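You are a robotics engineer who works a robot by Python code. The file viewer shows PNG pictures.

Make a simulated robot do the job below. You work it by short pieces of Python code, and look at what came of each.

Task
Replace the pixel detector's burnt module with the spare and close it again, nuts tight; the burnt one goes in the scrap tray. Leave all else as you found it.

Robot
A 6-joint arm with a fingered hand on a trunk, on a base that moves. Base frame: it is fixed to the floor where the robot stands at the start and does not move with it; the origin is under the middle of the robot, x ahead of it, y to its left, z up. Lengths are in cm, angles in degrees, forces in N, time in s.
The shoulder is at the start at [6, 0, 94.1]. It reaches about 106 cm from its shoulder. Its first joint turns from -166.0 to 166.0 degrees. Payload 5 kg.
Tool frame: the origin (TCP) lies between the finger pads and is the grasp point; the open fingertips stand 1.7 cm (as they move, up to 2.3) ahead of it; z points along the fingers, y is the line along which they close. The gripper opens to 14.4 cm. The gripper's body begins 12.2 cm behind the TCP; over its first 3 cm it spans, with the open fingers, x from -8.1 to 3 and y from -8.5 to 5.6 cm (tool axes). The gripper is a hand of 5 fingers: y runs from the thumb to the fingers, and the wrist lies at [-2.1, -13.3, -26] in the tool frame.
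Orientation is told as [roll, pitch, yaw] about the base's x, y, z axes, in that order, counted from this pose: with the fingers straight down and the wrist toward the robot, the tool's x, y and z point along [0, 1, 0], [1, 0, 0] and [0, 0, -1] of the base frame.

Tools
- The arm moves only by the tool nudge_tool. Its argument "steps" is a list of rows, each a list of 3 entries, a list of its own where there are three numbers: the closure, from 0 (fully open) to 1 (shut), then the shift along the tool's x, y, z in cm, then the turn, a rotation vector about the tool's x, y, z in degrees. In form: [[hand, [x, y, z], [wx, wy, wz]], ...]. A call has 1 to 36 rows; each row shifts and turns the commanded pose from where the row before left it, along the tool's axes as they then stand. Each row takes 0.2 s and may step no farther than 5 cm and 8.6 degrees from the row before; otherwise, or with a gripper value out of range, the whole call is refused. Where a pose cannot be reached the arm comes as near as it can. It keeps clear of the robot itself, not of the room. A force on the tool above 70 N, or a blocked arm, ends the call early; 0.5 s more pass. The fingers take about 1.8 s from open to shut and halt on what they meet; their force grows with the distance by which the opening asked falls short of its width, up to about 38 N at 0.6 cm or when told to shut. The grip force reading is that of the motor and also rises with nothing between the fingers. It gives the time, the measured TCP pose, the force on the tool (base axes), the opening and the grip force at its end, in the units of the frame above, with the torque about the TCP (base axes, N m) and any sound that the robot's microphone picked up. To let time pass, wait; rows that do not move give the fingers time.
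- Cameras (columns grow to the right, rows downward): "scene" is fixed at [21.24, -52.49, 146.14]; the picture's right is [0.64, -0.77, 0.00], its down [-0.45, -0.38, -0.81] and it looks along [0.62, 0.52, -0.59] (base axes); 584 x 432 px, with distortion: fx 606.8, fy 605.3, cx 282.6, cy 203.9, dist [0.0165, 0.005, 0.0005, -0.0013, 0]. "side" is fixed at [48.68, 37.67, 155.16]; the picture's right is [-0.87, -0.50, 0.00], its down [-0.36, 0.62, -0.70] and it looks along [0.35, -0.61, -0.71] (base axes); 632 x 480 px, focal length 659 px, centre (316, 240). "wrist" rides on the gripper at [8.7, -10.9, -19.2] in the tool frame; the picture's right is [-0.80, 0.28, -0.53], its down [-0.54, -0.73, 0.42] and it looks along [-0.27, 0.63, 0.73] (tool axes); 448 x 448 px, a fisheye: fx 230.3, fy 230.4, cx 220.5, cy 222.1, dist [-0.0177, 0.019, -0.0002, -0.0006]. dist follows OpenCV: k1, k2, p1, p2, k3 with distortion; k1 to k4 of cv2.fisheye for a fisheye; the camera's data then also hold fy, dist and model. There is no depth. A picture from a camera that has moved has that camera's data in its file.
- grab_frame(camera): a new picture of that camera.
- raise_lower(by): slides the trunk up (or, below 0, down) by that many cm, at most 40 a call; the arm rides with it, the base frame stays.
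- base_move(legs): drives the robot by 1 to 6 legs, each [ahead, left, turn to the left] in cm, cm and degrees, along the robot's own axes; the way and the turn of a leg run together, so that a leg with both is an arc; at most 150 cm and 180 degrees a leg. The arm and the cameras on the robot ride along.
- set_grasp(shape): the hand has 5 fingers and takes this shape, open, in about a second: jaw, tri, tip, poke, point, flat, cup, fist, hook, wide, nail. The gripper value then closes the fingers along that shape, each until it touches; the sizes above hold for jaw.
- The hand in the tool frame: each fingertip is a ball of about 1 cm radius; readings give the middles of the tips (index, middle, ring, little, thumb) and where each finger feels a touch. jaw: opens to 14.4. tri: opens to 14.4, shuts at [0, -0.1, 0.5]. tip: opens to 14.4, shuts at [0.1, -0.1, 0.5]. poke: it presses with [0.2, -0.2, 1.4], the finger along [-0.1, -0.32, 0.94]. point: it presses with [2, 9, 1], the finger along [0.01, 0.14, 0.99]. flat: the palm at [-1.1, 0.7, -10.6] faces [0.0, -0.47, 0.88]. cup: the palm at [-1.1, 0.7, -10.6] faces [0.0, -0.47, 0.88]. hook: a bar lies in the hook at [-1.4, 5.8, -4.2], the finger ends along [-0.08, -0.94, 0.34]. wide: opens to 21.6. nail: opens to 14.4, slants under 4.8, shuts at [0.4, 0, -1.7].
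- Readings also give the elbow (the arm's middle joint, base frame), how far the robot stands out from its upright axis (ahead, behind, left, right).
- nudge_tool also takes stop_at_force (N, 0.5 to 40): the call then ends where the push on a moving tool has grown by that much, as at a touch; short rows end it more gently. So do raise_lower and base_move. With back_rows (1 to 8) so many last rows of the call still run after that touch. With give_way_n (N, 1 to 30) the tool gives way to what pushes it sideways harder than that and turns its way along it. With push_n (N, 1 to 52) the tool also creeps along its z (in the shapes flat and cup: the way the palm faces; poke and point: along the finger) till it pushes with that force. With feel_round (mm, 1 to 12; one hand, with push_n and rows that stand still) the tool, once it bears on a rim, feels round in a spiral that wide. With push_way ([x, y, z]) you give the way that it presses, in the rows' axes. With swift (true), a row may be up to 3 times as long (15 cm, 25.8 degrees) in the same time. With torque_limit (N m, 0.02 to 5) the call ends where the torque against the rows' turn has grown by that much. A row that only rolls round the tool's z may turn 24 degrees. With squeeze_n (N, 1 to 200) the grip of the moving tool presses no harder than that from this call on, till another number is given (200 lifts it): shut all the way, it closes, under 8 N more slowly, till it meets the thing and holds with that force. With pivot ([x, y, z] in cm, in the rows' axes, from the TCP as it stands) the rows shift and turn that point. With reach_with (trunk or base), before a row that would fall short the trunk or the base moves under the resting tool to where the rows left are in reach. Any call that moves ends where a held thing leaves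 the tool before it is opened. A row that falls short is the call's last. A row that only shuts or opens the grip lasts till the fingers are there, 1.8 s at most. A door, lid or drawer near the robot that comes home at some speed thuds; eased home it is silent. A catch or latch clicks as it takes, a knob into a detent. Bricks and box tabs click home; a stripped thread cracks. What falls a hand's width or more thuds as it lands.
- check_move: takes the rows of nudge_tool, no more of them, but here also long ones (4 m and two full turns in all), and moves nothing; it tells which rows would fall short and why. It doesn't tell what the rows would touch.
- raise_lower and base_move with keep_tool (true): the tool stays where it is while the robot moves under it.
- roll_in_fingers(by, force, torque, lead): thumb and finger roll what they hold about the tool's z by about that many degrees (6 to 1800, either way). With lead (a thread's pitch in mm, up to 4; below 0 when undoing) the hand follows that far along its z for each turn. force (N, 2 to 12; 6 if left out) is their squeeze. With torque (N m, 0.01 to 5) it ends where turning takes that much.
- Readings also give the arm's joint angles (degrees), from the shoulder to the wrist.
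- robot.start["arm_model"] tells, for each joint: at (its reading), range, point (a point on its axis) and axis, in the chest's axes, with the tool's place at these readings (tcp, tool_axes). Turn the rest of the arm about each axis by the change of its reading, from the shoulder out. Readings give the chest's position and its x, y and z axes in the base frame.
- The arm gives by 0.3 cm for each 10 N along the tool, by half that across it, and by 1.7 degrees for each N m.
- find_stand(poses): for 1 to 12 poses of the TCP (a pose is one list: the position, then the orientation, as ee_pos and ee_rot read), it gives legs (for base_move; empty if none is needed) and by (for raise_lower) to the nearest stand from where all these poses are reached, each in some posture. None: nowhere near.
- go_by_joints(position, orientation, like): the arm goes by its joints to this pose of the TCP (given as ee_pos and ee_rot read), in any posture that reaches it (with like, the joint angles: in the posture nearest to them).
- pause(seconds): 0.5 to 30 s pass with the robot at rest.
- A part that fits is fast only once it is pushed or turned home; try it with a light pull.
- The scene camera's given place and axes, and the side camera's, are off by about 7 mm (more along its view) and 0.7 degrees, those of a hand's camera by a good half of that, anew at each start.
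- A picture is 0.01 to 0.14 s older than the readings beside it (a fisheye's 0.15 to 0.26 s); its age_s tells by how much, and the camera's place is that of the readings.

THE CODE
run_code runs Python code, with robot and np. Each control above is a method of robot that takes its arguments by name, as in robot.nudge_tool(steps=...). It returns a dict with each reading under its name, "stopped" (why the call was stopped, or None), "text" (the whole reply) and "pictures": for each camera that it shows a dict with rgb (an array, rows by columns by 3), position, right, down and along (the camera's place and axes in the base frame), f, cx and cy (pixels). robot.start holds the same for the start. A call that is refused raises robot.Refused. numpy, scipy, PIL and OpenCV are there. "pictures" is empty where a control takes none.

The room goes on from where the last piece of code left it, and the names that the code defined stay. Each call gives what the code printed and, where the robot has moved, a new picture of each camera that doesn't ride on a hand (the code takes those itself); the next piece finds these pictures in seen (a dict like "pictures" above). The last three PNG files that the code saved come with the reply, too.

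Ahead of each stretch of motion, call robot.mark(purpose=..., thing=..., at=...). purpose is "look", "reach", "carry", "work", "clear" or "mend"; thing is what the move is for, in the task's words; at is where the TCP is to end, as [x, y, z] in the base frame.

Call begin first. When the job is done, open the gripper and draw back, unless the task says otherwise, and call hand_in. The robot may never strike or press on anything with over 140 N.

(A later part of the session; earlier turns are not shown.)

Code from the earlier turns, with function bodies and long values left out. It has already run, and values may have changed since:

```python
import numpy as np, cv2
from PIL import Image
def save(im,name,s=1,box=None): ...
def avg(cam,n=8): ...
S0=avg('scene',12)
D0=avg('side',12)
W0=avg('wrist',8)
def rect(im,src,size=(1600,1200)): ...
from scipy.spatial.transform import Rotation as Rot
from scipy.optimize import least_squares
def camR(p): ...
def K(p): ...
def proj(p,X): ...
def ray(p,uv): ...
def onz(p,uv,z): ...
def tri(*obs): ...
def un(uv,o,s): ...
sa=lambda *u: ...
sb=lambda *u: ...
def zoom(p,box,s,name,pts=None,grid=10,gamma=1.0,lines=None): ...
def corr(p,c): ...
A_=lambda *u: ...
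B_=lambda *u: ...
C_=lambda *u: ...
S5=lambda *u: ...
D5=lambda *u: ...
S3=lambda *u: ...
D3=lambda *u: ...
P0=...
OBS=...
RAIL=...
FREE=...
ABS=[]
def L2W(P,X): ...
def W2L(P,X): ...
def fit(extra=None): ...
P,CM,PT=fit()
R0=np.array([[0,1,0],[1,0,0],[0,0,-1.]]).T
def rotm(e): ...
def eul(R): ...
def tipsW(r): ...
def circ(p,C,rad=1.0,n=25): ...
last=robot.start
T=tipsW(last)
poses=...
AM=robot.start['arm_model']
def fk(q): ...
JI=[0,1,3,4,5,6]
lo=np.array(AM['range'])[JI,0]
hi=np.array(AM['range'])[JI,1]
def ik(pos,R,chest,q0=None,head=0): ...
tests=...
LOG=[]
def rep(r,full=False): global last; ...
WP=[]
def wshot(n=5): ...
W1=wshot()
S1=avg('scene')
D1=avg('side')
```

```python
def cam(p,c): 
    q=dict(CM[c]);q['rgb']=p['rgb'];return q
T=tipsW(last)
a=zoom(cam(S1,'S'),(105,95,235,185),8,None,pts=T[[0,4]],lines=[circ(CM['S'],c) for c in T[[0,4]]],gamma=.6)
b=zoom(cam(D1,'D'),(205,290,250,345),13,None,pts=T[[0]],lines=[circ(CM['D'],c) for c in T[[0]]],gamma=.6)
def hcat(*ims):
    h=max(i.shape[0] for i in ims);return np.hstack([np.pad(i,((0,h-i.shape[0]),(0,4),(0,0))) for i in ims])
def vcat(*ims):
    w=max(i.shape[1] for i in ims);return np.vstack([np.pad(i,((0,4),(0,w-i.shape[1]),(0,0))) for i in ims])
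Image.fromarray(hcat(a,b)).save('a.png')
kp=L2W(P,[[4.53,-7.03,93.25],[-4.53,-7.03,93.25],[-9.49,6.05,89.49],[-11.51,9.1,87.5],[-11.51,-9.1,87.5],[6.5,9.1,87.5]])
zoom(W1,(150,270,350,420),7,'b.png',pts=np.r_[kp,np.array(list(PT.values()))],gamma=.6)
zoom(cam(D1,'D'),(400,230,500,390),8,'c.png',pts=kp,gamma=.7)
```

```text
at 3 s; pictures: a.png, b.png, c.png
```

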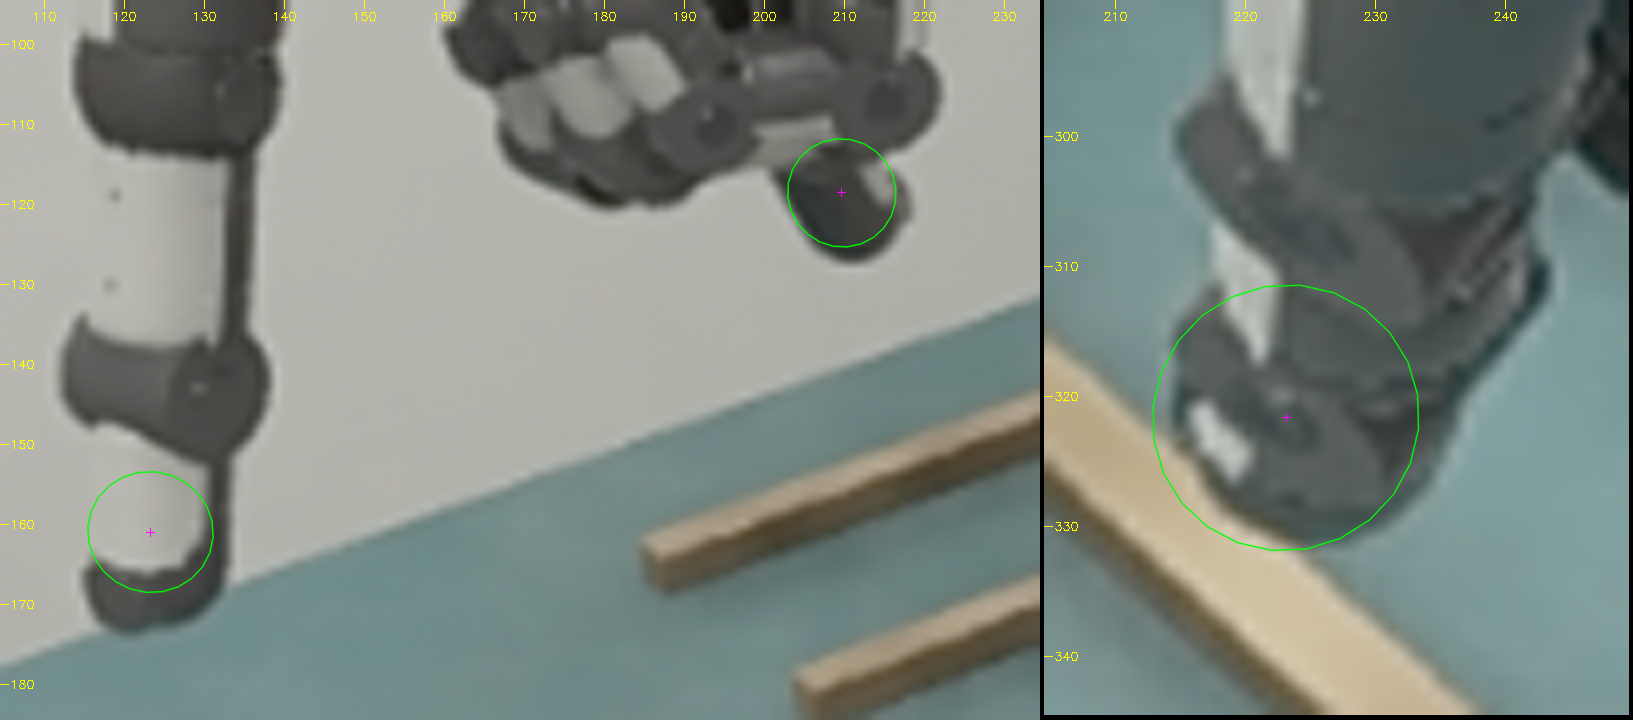

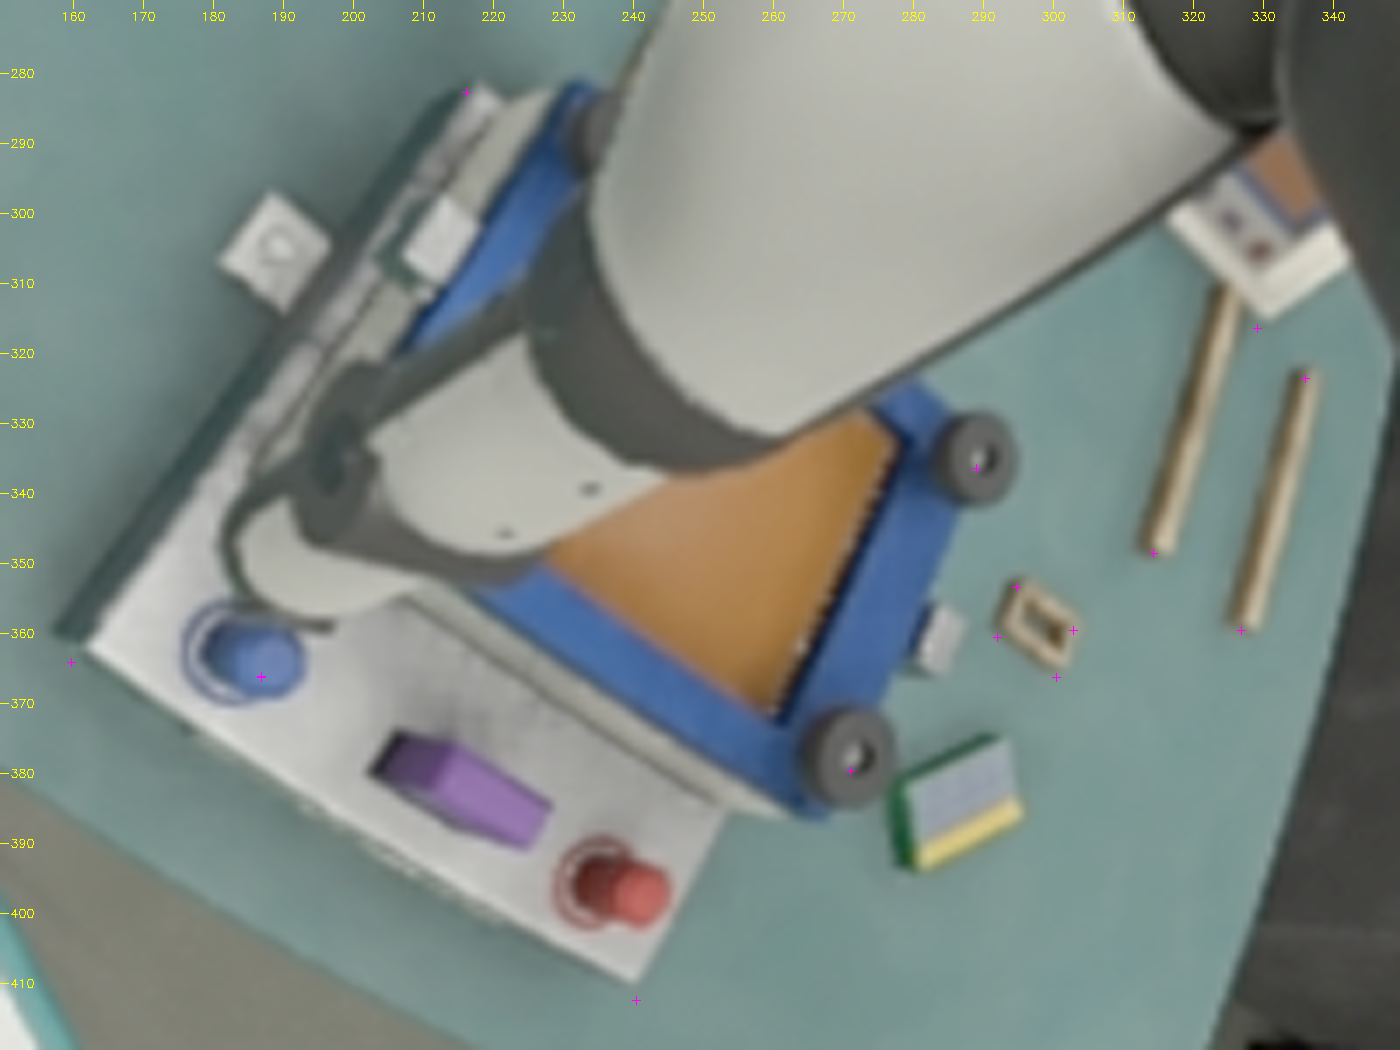

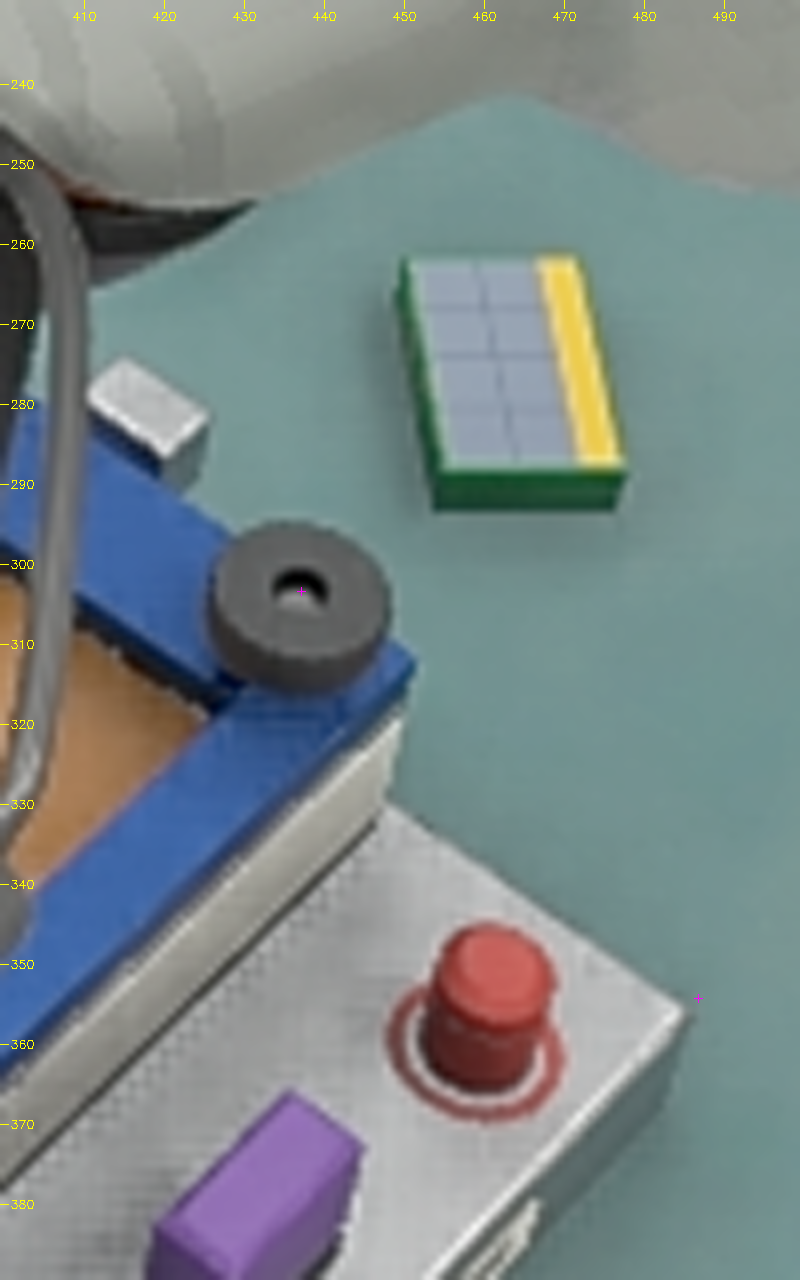

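```python
def wcorr(p,c):
    q=dict(p);Rt=rotm(p['ee_rot']);R=camR(p)
    R=Rot.from_rotvec(Rt@np.radians(c[3:6])).as_matrix()@R
    q['position']=np.array(p['position'])+Rt@c[:3];q['right'],q['down'],q['along']=R.T;return q
for i,d in zip(range(4),[(.9,2.3),(1,2.8),(1.3,2.7),(.6,2)]): ABS.append(('S',W0['tips'][i],proj(CM['S'],W0['tips'][i])[0]+d,1.2))
ABS.append(('S',W1['tips'][0],proj(CM['S'],W1['tips'][0])[0]+(1.3,2.0),.8))
ABS.append(('D',W0['tips'][0],proj(CM['D'],W0['tips'][0])[0]+(.7,-.5),1))
ABS.append(('D',W1['tips'][0],proj(CM['D'],W1['tips'][0])[0]+(1.5,-.3),1))
for i,d in zip(range(3),[(.5,.7),(.8,.7),(1.1,.3)]): ABS.append((0,W0['tips'][i],proj(W0,W0['tips'][i])[0]+d,1))
w1=lambda *u:(1,un(u,(150,270),7)); w0=lambda *u:(0,un(u,(160,160),6)); w13=lambda *u:(1,un(u,(0,0),3))
d1=lambda *u:('D',un(u,(400,230),8))
OBS=[o for o in OBS if not o[0].startswith('bu0')]
OBS+=[('su,-sv,zn',w1(984,458)),('-su,-sv,zn',w1(858,754)),('0,(tv0+tv1)/2,ztab',w1(440,240)),('0,-(tv0+tv1)/2,ztab',w1(942,638)),('-su,sv,zn',w0(474,560)),
('-su,-sv,zn',d1(300,589)),('-fu,-fv,zb',d1(418,660)),('tu,-tv1,ztab',d1(125,357)),('-tu,-tv1,ztab',d1(210,414)),('-tu,-tv0,ztab',d1(166,455)),('tu,-tv0,ztab',d1(84,396))]
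FREE['blue']+= (w1(269,664),w0(349,736))
FREE['red']=(S5(376,692),d1(493,970),w1(643,895))
RAIL['R1n']+=(w1(1157,546),);RAIL['R2n']+=(w1(1245,622),);RAIL['R2f']+=(w1(1305,374),)
RAIL['L1f']+=(w13(503,487),);RAIL['L2n']+=(w13(462,636),);RAIL['L2f']+=(w13(568,550),)
RAIL['L1n']=(S3(562,491),w13(389,560));RAIL['M1n']=(D3(748,1078),w13(646,790))
def fit(extra=None,verbose=True):
    keys=list(P0);x0=list(P0.values())+[0]*18
    cams={'S':S0,'D':D0};cams.update(dict(enumerate(WP)))
    for k,o in RAIL.items(): x0+=list(tri(*[(cams[c],u) for c,u in o])[0][:2])
    for k,o in FREE.items(): x0+=list(tri(*[(cams[c],u) for c,u in o])[0])
    n=len(keys)
    used={c for e,(c,u) in OBS}|{c for o in list(RAIL.values())+list(FREE.values()) for c,u in o}|{a[0] for a in ABS}
    def unpack(x):
        P=dict(zip(keys,x[:n]));cm={'S':corr(S0,x[n:n+6]),'D':corr(D0,x[n+6:n+12]),'wc':x[n+12:n+18]}
        for i in used:
            if isinstance(i,int): cm[i]=wcorr(WP[i],x[n+12:n+18])
        i=n+18;pts={}
        for k in RAIL: pts[k]=np.r_[x[i:i+2],P['zr']];i+=2
        for k in FREE: pts[k]=x[i:i+3];i+=3
        return P,cm,pts
    def res(x):
        P,cm,pts=unpack(x);G={}
        for e,(c,uv) in OBS: G.setdefault(c,[]).append((L2W(P,eval(e,{},P)),uv,.4 if isinstance(c,str) else .5))
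        for k,o in list(RAIL.items())+list(FREE.items()):
            for c,uv in o: G.setdefault(c,[]).append((pts[k],uv,.7))
        for c,X,uv,s in ABS: G.setdefault(c,[]).append((X,uv,s))
        r=[]
        for c,g in G.items(): r+=list(((proj(cm[c],[a[0] for a in g])-np.array([a[1] for a in g]))/np.array([a[2] for a in g])[:,None]).ravel())
        r+=list(x[n:n+18]/np.array([.5,.5,.5,.45,.45,.45]*2+[.25]*3+[.25]*3))
        if extra: r+=list(extra(P,cm,pts))
        return np.array(r)
    s=least_squares(res,np.array(x0,float),loss='soft_l1',f_scale=1.5)
    sd=np.sqrt(np.diag(np.linalg.pinv(s.jac.T@s.jac)))
    print('rms',np.sqrt(np.mean(s.fun**2)),'cam',s.x[n:n+18],'sd',sd[:6])
    P,cm,pts=unpack(s.x);print({k:round(float(v),2) for k,v in P.items()})
    return P,cm,pts
P,CM,PT=fit()
NUT={k:L2W(P,[a*P['su'],b*P['sv'],P['zn']]) for k,a,b in [('A',1,1),('B',-1,1),('C',1,-1),('D',-1,-1)]}
print(NUT)
```

```text
rms 0.5397065183542727 cam [ 0.12  0.41  0.02  0.61  0.55 -0.2  -0.21  0.24  0.23  0.05  0.25 -0.27  0.23 -0.26 -0.18  0.11  0.03 -0.02] sd [0.08 0.08 0.17 0.03 0.04 0.09]
{'cx': 66.57, 'cy': -7.06, 'yaw': -14.27, 'su': 4.51, 'sv': 7.03, 'zn': 93.55, 'fu': 5.99, 'fv': 8.31, 'zb': 92.05, 'zw': 90.74, 'zg': 87.85, 'zt': 85.24, 'bu1': 6.46, 'bu0': 44.05, 'bv': 9.15, 'tu': 0.88, 'tv0': 8.63, 'tv1': 9.83, 'ztab': 92.36, 'iu': 4.41, 'iv': 5.74, 'ztb': 90.9, 'zr': 86.08}
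{'A': array([72.68, -1.36, 93.55]), 'B': array([63.93,  0.87, 93.55]), 'C': array([ 69.21, -14.98,  93.55]), 'D': array([ 60.46, -12.76,  93.55])}
at 3 s; pictures: none, as the robot has not moved
```

```python
from scipy.spatial.transform import Slerp
from scipy.interpolate import PchipInterpolator
YAW=-14.3
class St: pass
st=St();st.p=np.array(last['ee_pos'],float);st.R=rotm(last['ee_rot']);st.c=0.0
def sync(r=None):
    r=r or last;st.p=np.array(r['ee_pos'],float);st.R=rotm(r['ee_rot'])
def plan(wps,rot=None,c=None,step=3.5,astep=7,cwin=(0,1),rwin=(0,1),nmin=1,rad=3.0,ease=True):
    """flowing path through the waypoints (rounded corners); returns rows and the end state"""
    pts=[st.p]+[np.array(w,float) for w in wps]
    dense=[pts[0]]
    for i in range(1,len(pts)-1):
        a,b,d=pts[i-1],pts[i],pts[i+1];la=np.linalg.norm(b-a);lb=np.linalg.norm(d-b)
        ra=min(rad,la*.5);rb=min(rad,lb*.5)
        s=b+(a-b)/max(la,1e-9)*ra;e=b+(d-b)/max(lb,1e-9)*rb
        for t in np.linspace(0,1,12): dense.append((1-t)**2*s+2*t*(1-t)*b+t*t*e)
    dense.append(pts[-1]);dense=np.array(dense)
    L=np.r_[0,np.cumsum(np.linalg.norm(np.diff(dense,axis=0),axis=1)+1e-9)]
    R1=st.R if rot is None else (rotm(rot) if np.ndim(rot)==1 else rot)
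    rv=Rot.from_matrix(st.R.T@R1).as_rotvec();ang=np.degrees(np.linalg.norm(rv))
    c1=st.c if c is None else c
    n=max(nmin,1)
    while True:
        t=np.linspace(0,1,n+1);s=(0.35*t+0.65*(3*t*t-2*t**3)) if ease else t
        ps=np.c_[[np.interp(s*L[-1],L,dense[:,k]) for k in range(3)]].T
        fr=np.clip((s-rwin[0])/(rwin[1]-rwin[0]),0,1)
        if np.max(np.linalg.norm(np.diff(ps,axis=0),axis=1))<=step+1e-6 and np.max(np.diff(fr))*ang<=astep+1e-6: break
        n+=1
    fc=np.clip((t-cwin[0])/(cwin[1]-cwin[0]),0,1)
    rows=[];R=st.R
    for i in range(n):
        w=rv*(fr[i+1]-fr[i])
        rows.append([float(st.c+(c1-st.c)*fc[i+1]),[float(v) for v in R.T@(ps[i+1]-ps[i])],[float(v) for v in np.degrees(w)]])
        R=R@Rot.from_rotvec(w).as_matrix()
    return rows,(ps[-1],R1,c1)
def go(wps,rot=None,c=None,hold=0,kw={},**k):
    rows,(p,R,c1)=plan(wps,rot,c,**k)
    rows+=[[c1,[0,0,0],[0,0,0]]]*hold
    assert len(rows)<=36,len(rows)
    r=robot.nudge_tool(steps=rows,**kw);rep(r);st.c=c1
    if r['stopped'] or 'push_n' in kw or 'give_way_n' in kw: sync(r)
    else: st.p,st.R=p,R
    print('   cmd',st.p,'err',np.array(r['ee_pos'])-st.p,'stopped',r['stopped'])
    return r
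def shots():
    global Wc,Sc,Dc
    w=wshot();Wc=wcorr(w,CM['wc']);Sc=cam(avg('scene',6),'S');Dc=cam(avg('side',6),'D')
def around(p,X,half,s,**k):
    u=np.round(proj(p,X)[0]).astype(int);h,w=p['rgb'].shape[:2]
    x0=int(np.clip(u[0]-half,0,w-2*half));y0=int(np.clip(u[1]-half,0,h-2*half))
    box=(x0,y0,x0+2*half,y0+2*half);print('box',box,'s',s)
    return zoom(p,box,s,None,**k)
def ring(C,r,n=33):
    t=np.linspace(0,2*np.pi,n);return np.array(C)+r*np.c_[np.cos(t),np.sin(t),0*t]
def look3(X,half=40,s=8,lines=(),pts=None,gamma=.65,tips=(0,4),name='v.png'):
    T=tipsW(last)[list(tips)] if tips else []
    ims=[around(p,X,half,s,gamma=gamma,pts=pts,lines=[circ(p,c) for c in T]+list(lines)) for p in (Sc,Dc,Wc)]
    Image.fromarray(hcat(*ims)).save(name)
B=NUT['B']
go([[B[0],B[1],99.5],[B[0],B[1],96.3]],rot=[0,0,YAW],c=.66,hold=1)
shots();look3(B+[0,0,1],lines=[ring(B,1.3)])
```

```text
clock: 4.2 | ee_pos: [64.18, 0.76, 96.09] | ee_rot: [-0.1, -0.2, -14.3] | force: [0.5, -0.4, 0.4] | torque: [0.01, 0.0, 0.0] | opening: 5.07 | grip_force: 5.8 | shape: tip | fingertips: [[0.12, 2.93, 0.57], [-1.3, -0.65, -6.82], [-3.54, -1.02, -7.95], [-5.19, -1.05, -8.76], [0.0, -3.71, 0.31]] | joints allow a turn about the tool's z of: [210.0, -130.0]
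   cmd [63.93  0.87 96.3 ] err [ 0.25 -0.11 -0.21] stopped None
box (150, 183, 230, 263) s 8
box (320, 330, 400, 410) s 8
box (172, 236, 252, 316) s 8
at 4 s; pictures: scene, side, v.png
```

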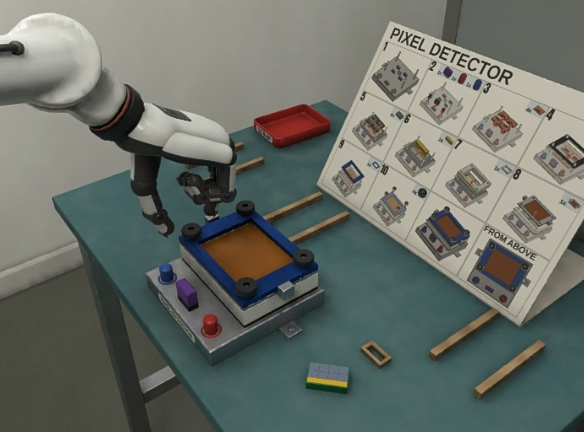

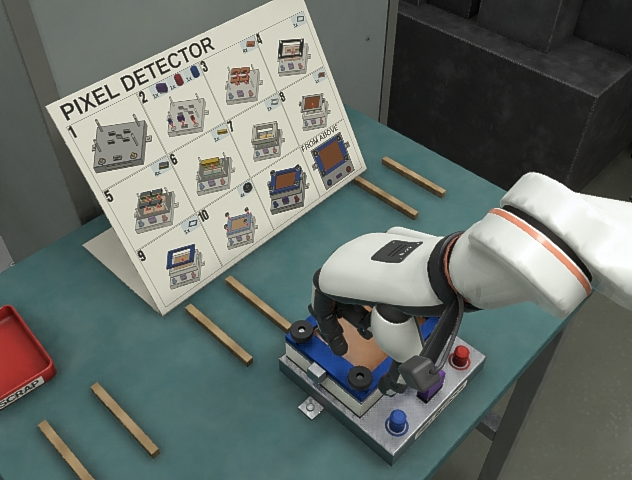

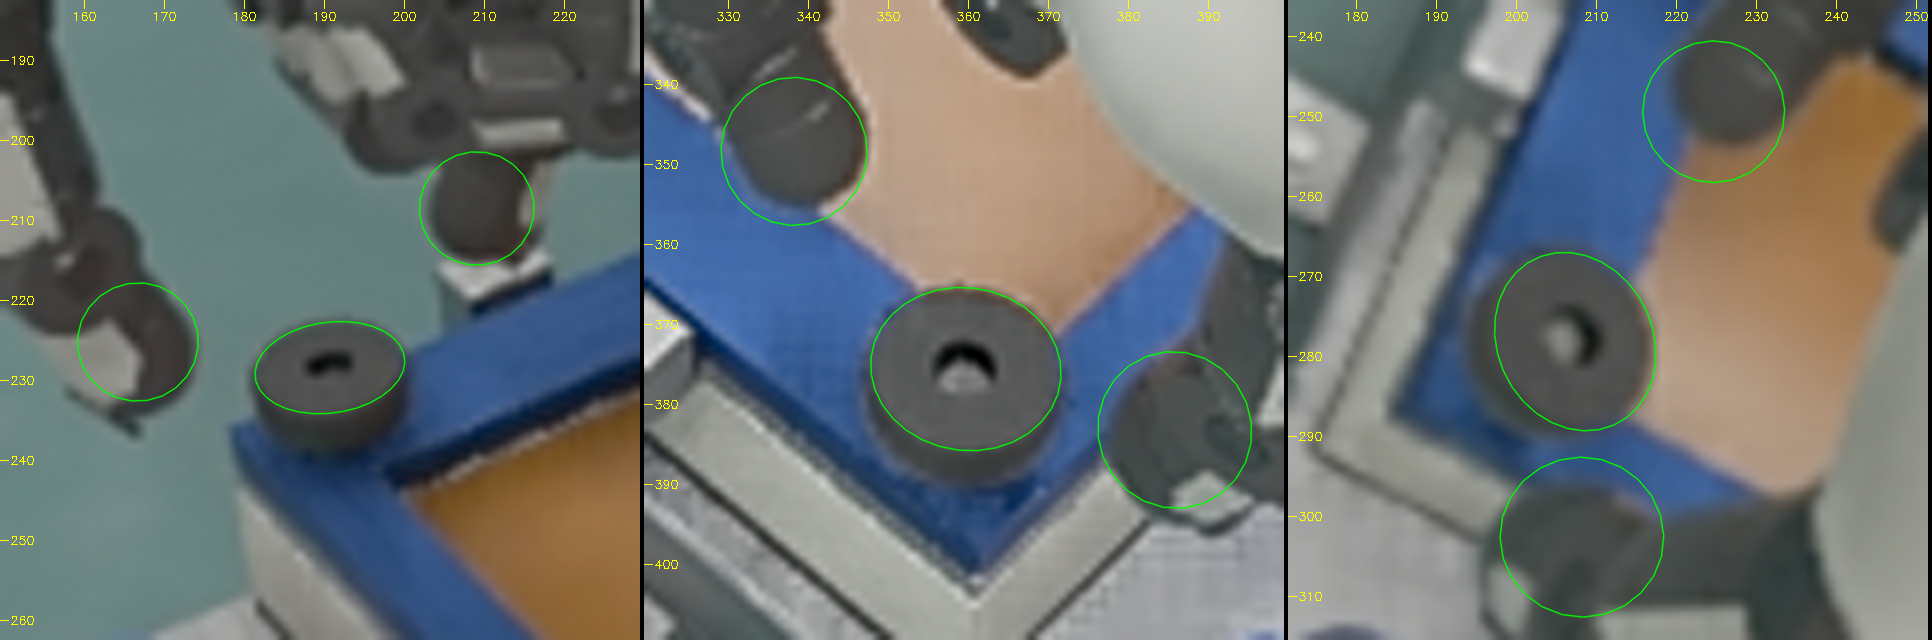

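```python
Rt0=rotm(robot.start['ee_rot'])
def mount():
    ps=[];Rs=[]
    for w in WP[:2]:
        Rt=rotm(w['ee_rot']);ps.append(Rt.T@(w['position']-w['ee_pos']));Rs.append(Rt.T@camR(w))
    return np.mean(ps,0),Rot.from_matrix(np.array(Rs)).mean().as_matrix()
MP,MR=mount();print(MP)
def pose_now():
    w=robot.grab_frame(camera='wrist')['pictures']['wrist'];Rt=camR(w)@MR.T
    return w['position']-Rt@MP,eul(Rt)
print(pose_now())
def rows_to(dw,n,c=None):
    d=st.R.T@np.array(dw,float)/n
    return [[float(st.c if c is None else c),[float(v) for v in d],[0,0,0]] for i in range(n)]
def run(rows,**kw):
    r=robot.nudge_tool(steps=rows,**kw);rep(r);st.c=rows[-1][0]
    if r['stopped'] or 'push_n' in kw or 'give_way_n' in kw: sync(r)
    else:
        for c,d,w in rows: st.p=st.p+st.R@np.array(d);st.R=st.R@Rot.from_rotvec(np.radians(w)).as_matrix()
    print('   cmd',st.p,'err',np.array(r['ee_pos'])-st.p,'stopped',r['stopped'])
    return r
st.p=pose_now()[0]
tgt=B+rotm([0,0,YAW])@np.array([-.05,.2,0]);tgt[2]=94.1
rows=rows_to(tgt-st.p,5,c=.72)+rows_to([0,0,-.8],8,c=.72)
run(rows,stop_at_force=3)
print(pose_now())
shots();look3(B,lines=[ring(B,1.3)])
```

```text
[  8.87 -10.84 -19.14]
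(array([64.17,  0.78, 96.14]), array([  0.01,  -0.07, -14.23]))
clock: 6.6 | ee_pos: [64.01, 0.78, 93.89] | ee_rot: [-0.2, -0.3, -14.3] | force: [0.0, -0.6, 0.6] | torque: [0.03, -0.01, 0.02] | opening: 4.07 | grip_force: 0.1 | shape: tip | fingertips: [[-0.01, 2.99, 0.49], [-1.16, -0.5, -6.68], [-3.45, -1.03, -7.92], [-5.13, -1.09, -8.8], [0.0, -3.18, 0.53]] | joints allow a turn about the tool's z of: [210.0, -10.0] | stopped in row 10: the force on the tool changed by as much as was asked; the commanded pose now lies on the row's line, as far along as the tool got
   cmd [64.01  0.78 93.89] err [0. 0. 0.] stopped stopped in row 10: the force on the tool changed by as much as was asked; the commanded pose now lies on the row's line, as far along as the tool got
(array([63.93,  0.81, 93.99]), array([ -0.07,  -0.26, -14.29]))
box (151, 188, 231, 268) s 8
box (320, 336, 400, 416) s 8
box (178, 231, 258, 311) s 8
at 7 s; pictures: scene, side, v.png
```

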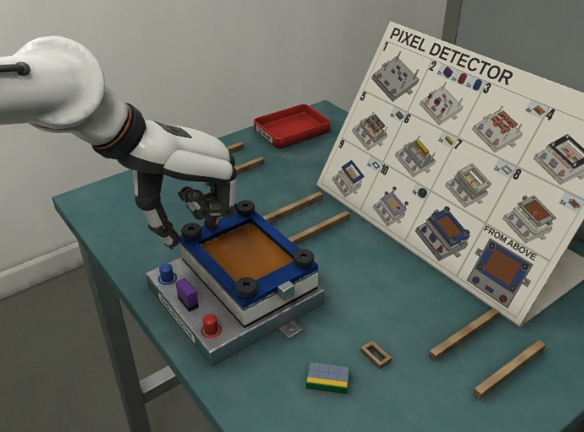

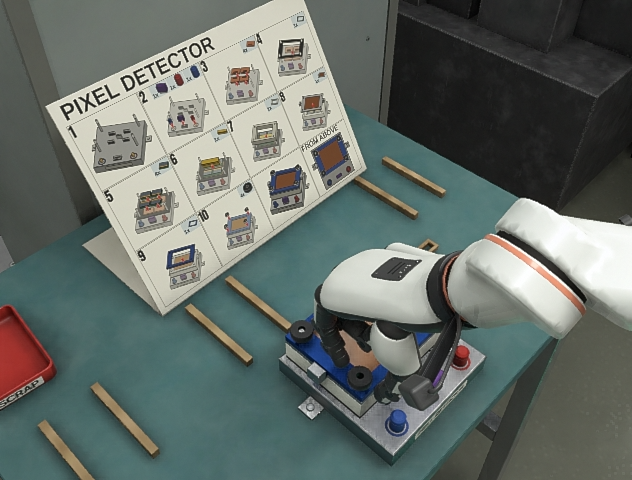

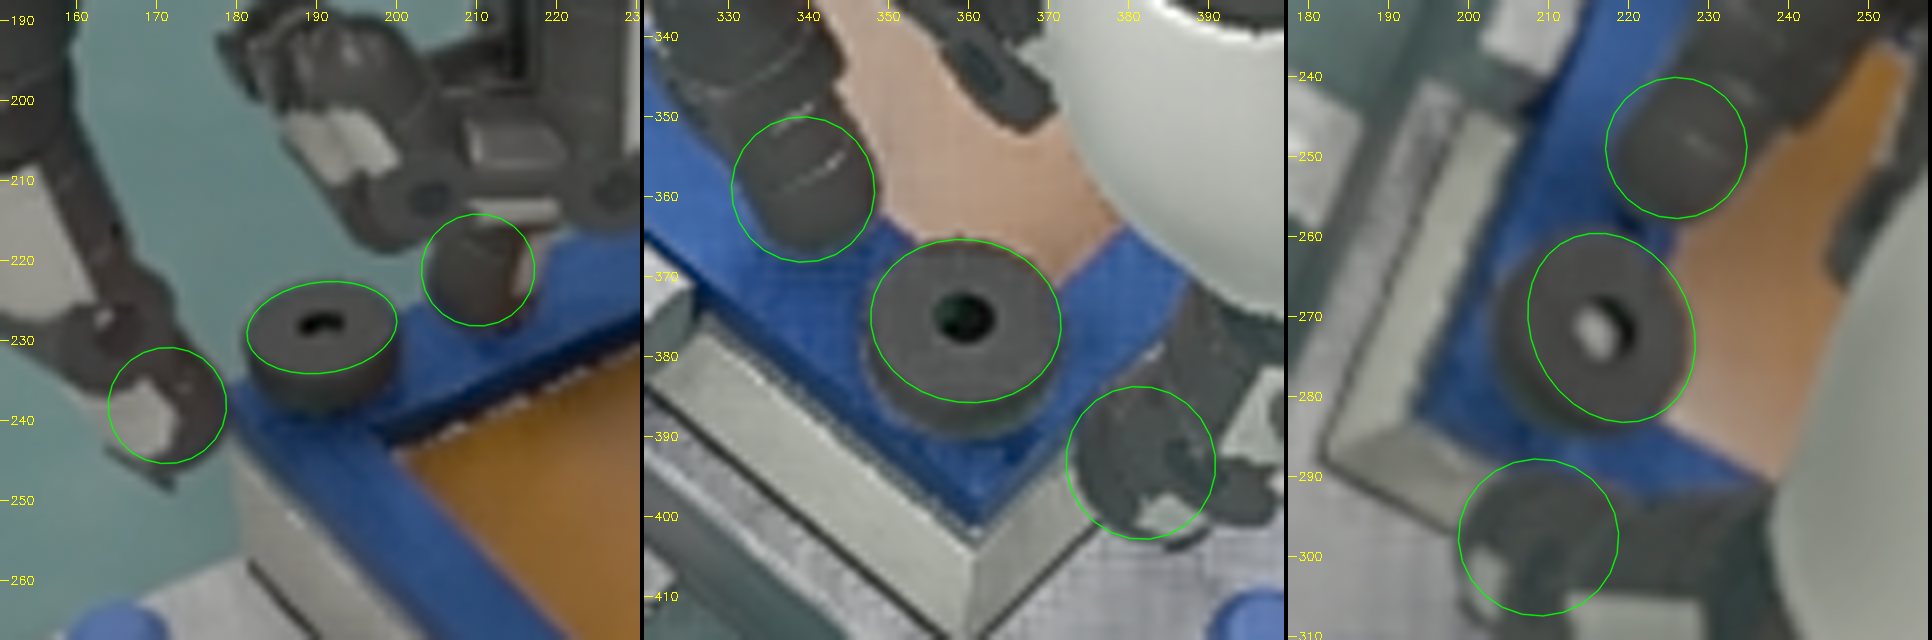

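```python
robot.mark(purpose='work',thing='near left nut',at=[63.93,0.85,95.0])
r=run([[1.0,[0,0,0],[0,0,0]]]*3,squeeze_n=6)
print(pose_now())
shots();look3(B,lines=[ring(B,1.3)])
```

```text
clock: 8.3 | ee_pos: [63.97, 0.78, 93.84] | ee_rot: [-0.2, -0.2, -14.3] | force: [-1.2, -0.2, 0.5] | mean force: [-0.58, -0.73, 1.43] | torque: [0.01, 0.03, 0.03] | opening: 2.45 | grip_force: 3.1 | shape: tip | fingertips: [[0.1, 1.91, 0.53], [-1.16, -0.55, -7.69], [-3.46, -1.09, -8.73], [-5.07, -0.96, -9.59], [-0.04, -2.01, 0.45]] | touch: [[0.29, 1.4, 0.48], -, -, -, [0.25, -1.37, 0.44]] | joints allow a turn about the tool's z of: [210.0, -10.0]
   cmd [64.01  0.78 93.89] err [-0.04  0.   -0.05] stopped None
(array([63.99,  0.82, 93.84]), array([  0.08,  -0.17, -14.24]))
box (151, 188, 231, 268) s 8
box (320, 336, 400, 416) s 8
box (179, 232, 259, 312) s 8
at 8 s; pictures: scene, side, v.png
```

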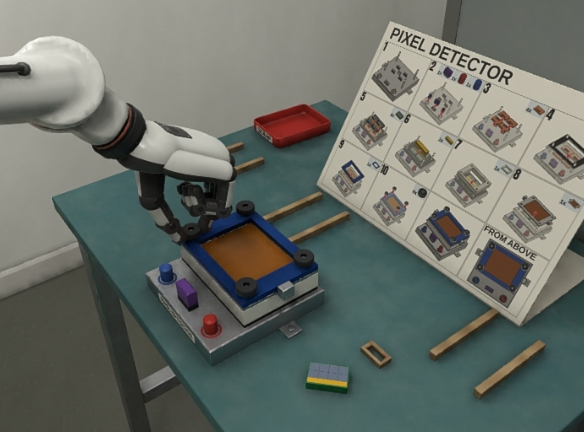

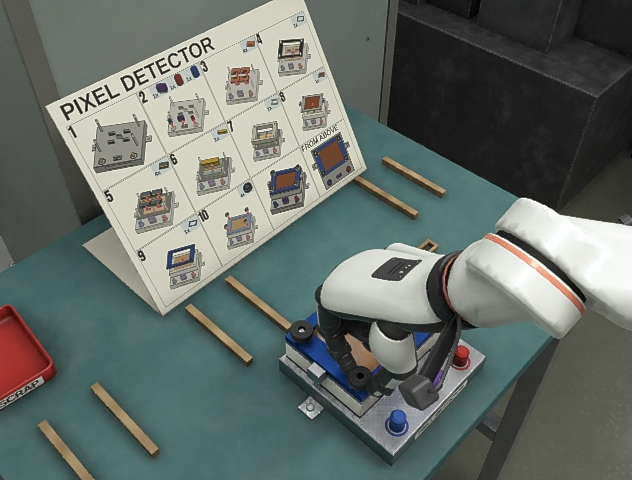

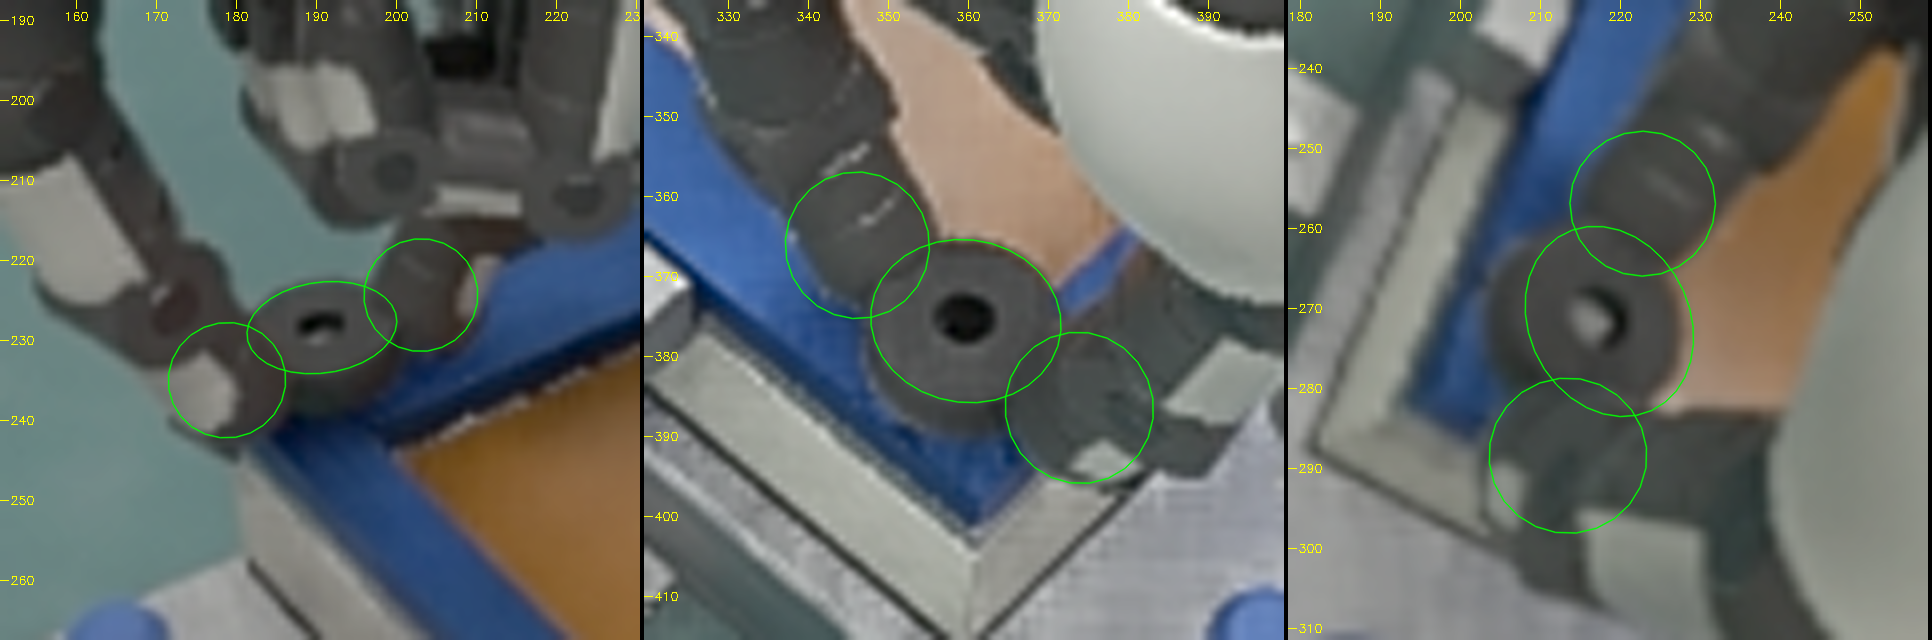

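```python
Sb,Db=Sc,Dc
r=rep(robot.roll_in_fingers(by=-720,force=8,lead=-1.0));sync()
print(pose_now())
shots();look3(B,lines=[ring(B,1.3),ring(B+[0,0,.5],1.3)],tips=None)
```

```text
clock: 73.1 | ee_pos: [63.94, 1.08, 94.38] | ee_rot: [-1.8, 0.1, -23.3] | force: [1.3, -0.1, -0.6] | mean force: [0.3, 0.04, -0.43] | torque: [0.0, -0.02, 0.0] | opening: 3.37 | grip_force: 0.0 | shape: tip | fingertips: [[-0.01, 2.71, 0.47], [-1.24, -0.47, -6.74], [-3.5, -1.04, -7.89], [-5.03, -1.12, -8.78], [-0.06, -2.81, 0.44]] | fingers rolled: -710.0 | strokes: 5
(array([64.05,  0.98, 94.41]), array([ -1.75,   0.05, -23.34]))
box (151, 188, 231, 268) s 8
box (320, 336, 400, 416) s 8
box (177, 234, 257, 314) s 8
at 73 s; pictures: scene, side, v.png
```

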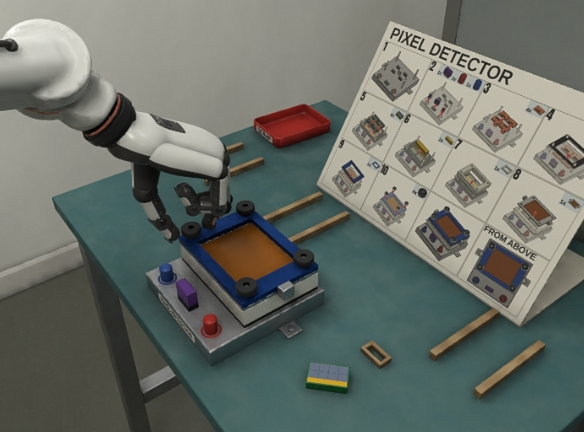

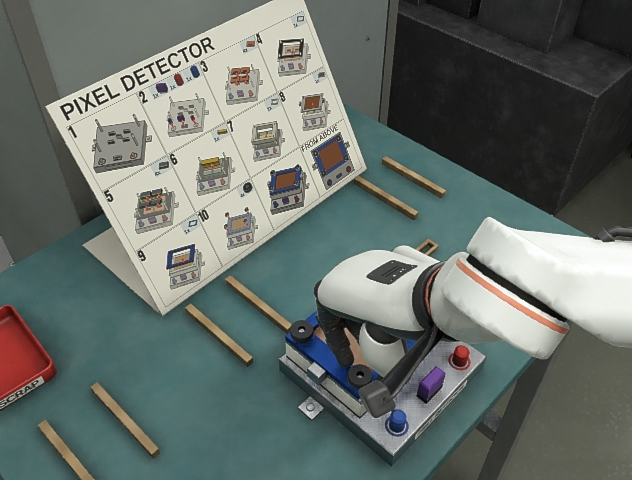

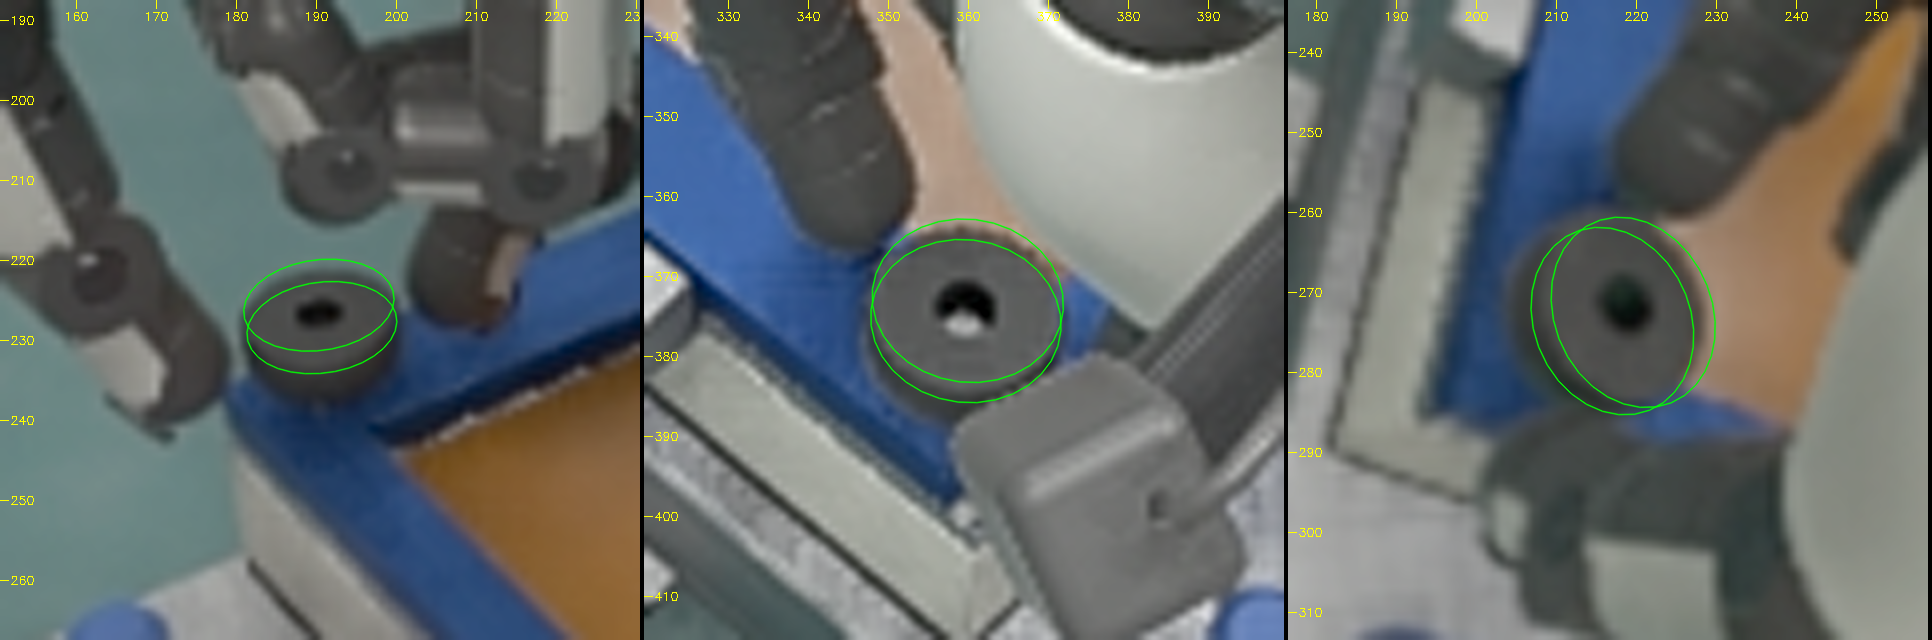

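```python
import time
print(last['joint angles'])
st.c=1-3.37/14.2
st.p,e=pose_now();st.R=rotm(e)
go([[63.95,.85,93.97]],rot=[0,0,-23.3],nmin=2)
t0=time.time()
r=rep(robot.roll_in_fingers(by=-1080,force=8,lead=-1.3));sync()
print(pose_now(),time.time()-t0)
shots();look3(B+[0,0,.5],lines=[ring(B,1.3),ring(B+[0,0,1],1.3)],tips=None)
```

```text
[-9.8, -22.5, 0.0, 128.8, -43.2, 53.7, 33.5]
clock: 73.9 | ee_pos: [63.87, 0.84, 93.96] | ee_rot: [-0.1, -0.2, -23.4] | force: [0.9, -0.1, 1.1] | torque: [0.03, 0.04, -0.04] | opening: 3.47 | grip_force: 0.0 | shape: tip | fingertips: [[-0.01, 2.71, 0.47], [-1.24, -0.47, -6.74], [-3.5, -1.04, -7.89], [-5.03, -1.12, -8.78], [-0.06, -2.77, 0.52]] | joints allow a turn about the tool's z of: [200.0, -20.0]
   cmd [63.95  0.85 93.97] err [-0.08 -0.01 -0.01] stopped None
clock: 138.9 | ee_pos: [63.94, 1.11, 94.41] | ee_rot: [-0.1, -0.4, -22.7] | force: [-0.3, 0.2, -0.3] | mean force: [-0.04, -0.07, -0.2] | torque: [0.04, -0.04, 0.03] | opening: 6.56 | grip_force: 0.0 | shape: tip | fingertips: [[0.01, 4.31, 0.68], [-1.19, -0.45, -6.71], [-3.61, -1.02, -7.79], [-5.24, -1.17, -8.64], [0.06, -4.49, 0.46]] | fingers rolled: -540.0 | strokes: 4
(array([64.12,  1.16, 94.53]), array([  0.06,  -0.28, -22.74])) 65.87859559059143
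box (150, 186, 230, 266) s 8
box (320, 333, 400, 413) s 8
box (181, 234, 261, 314) s 8
at 139 s; pictures: scene, side, v.png
```

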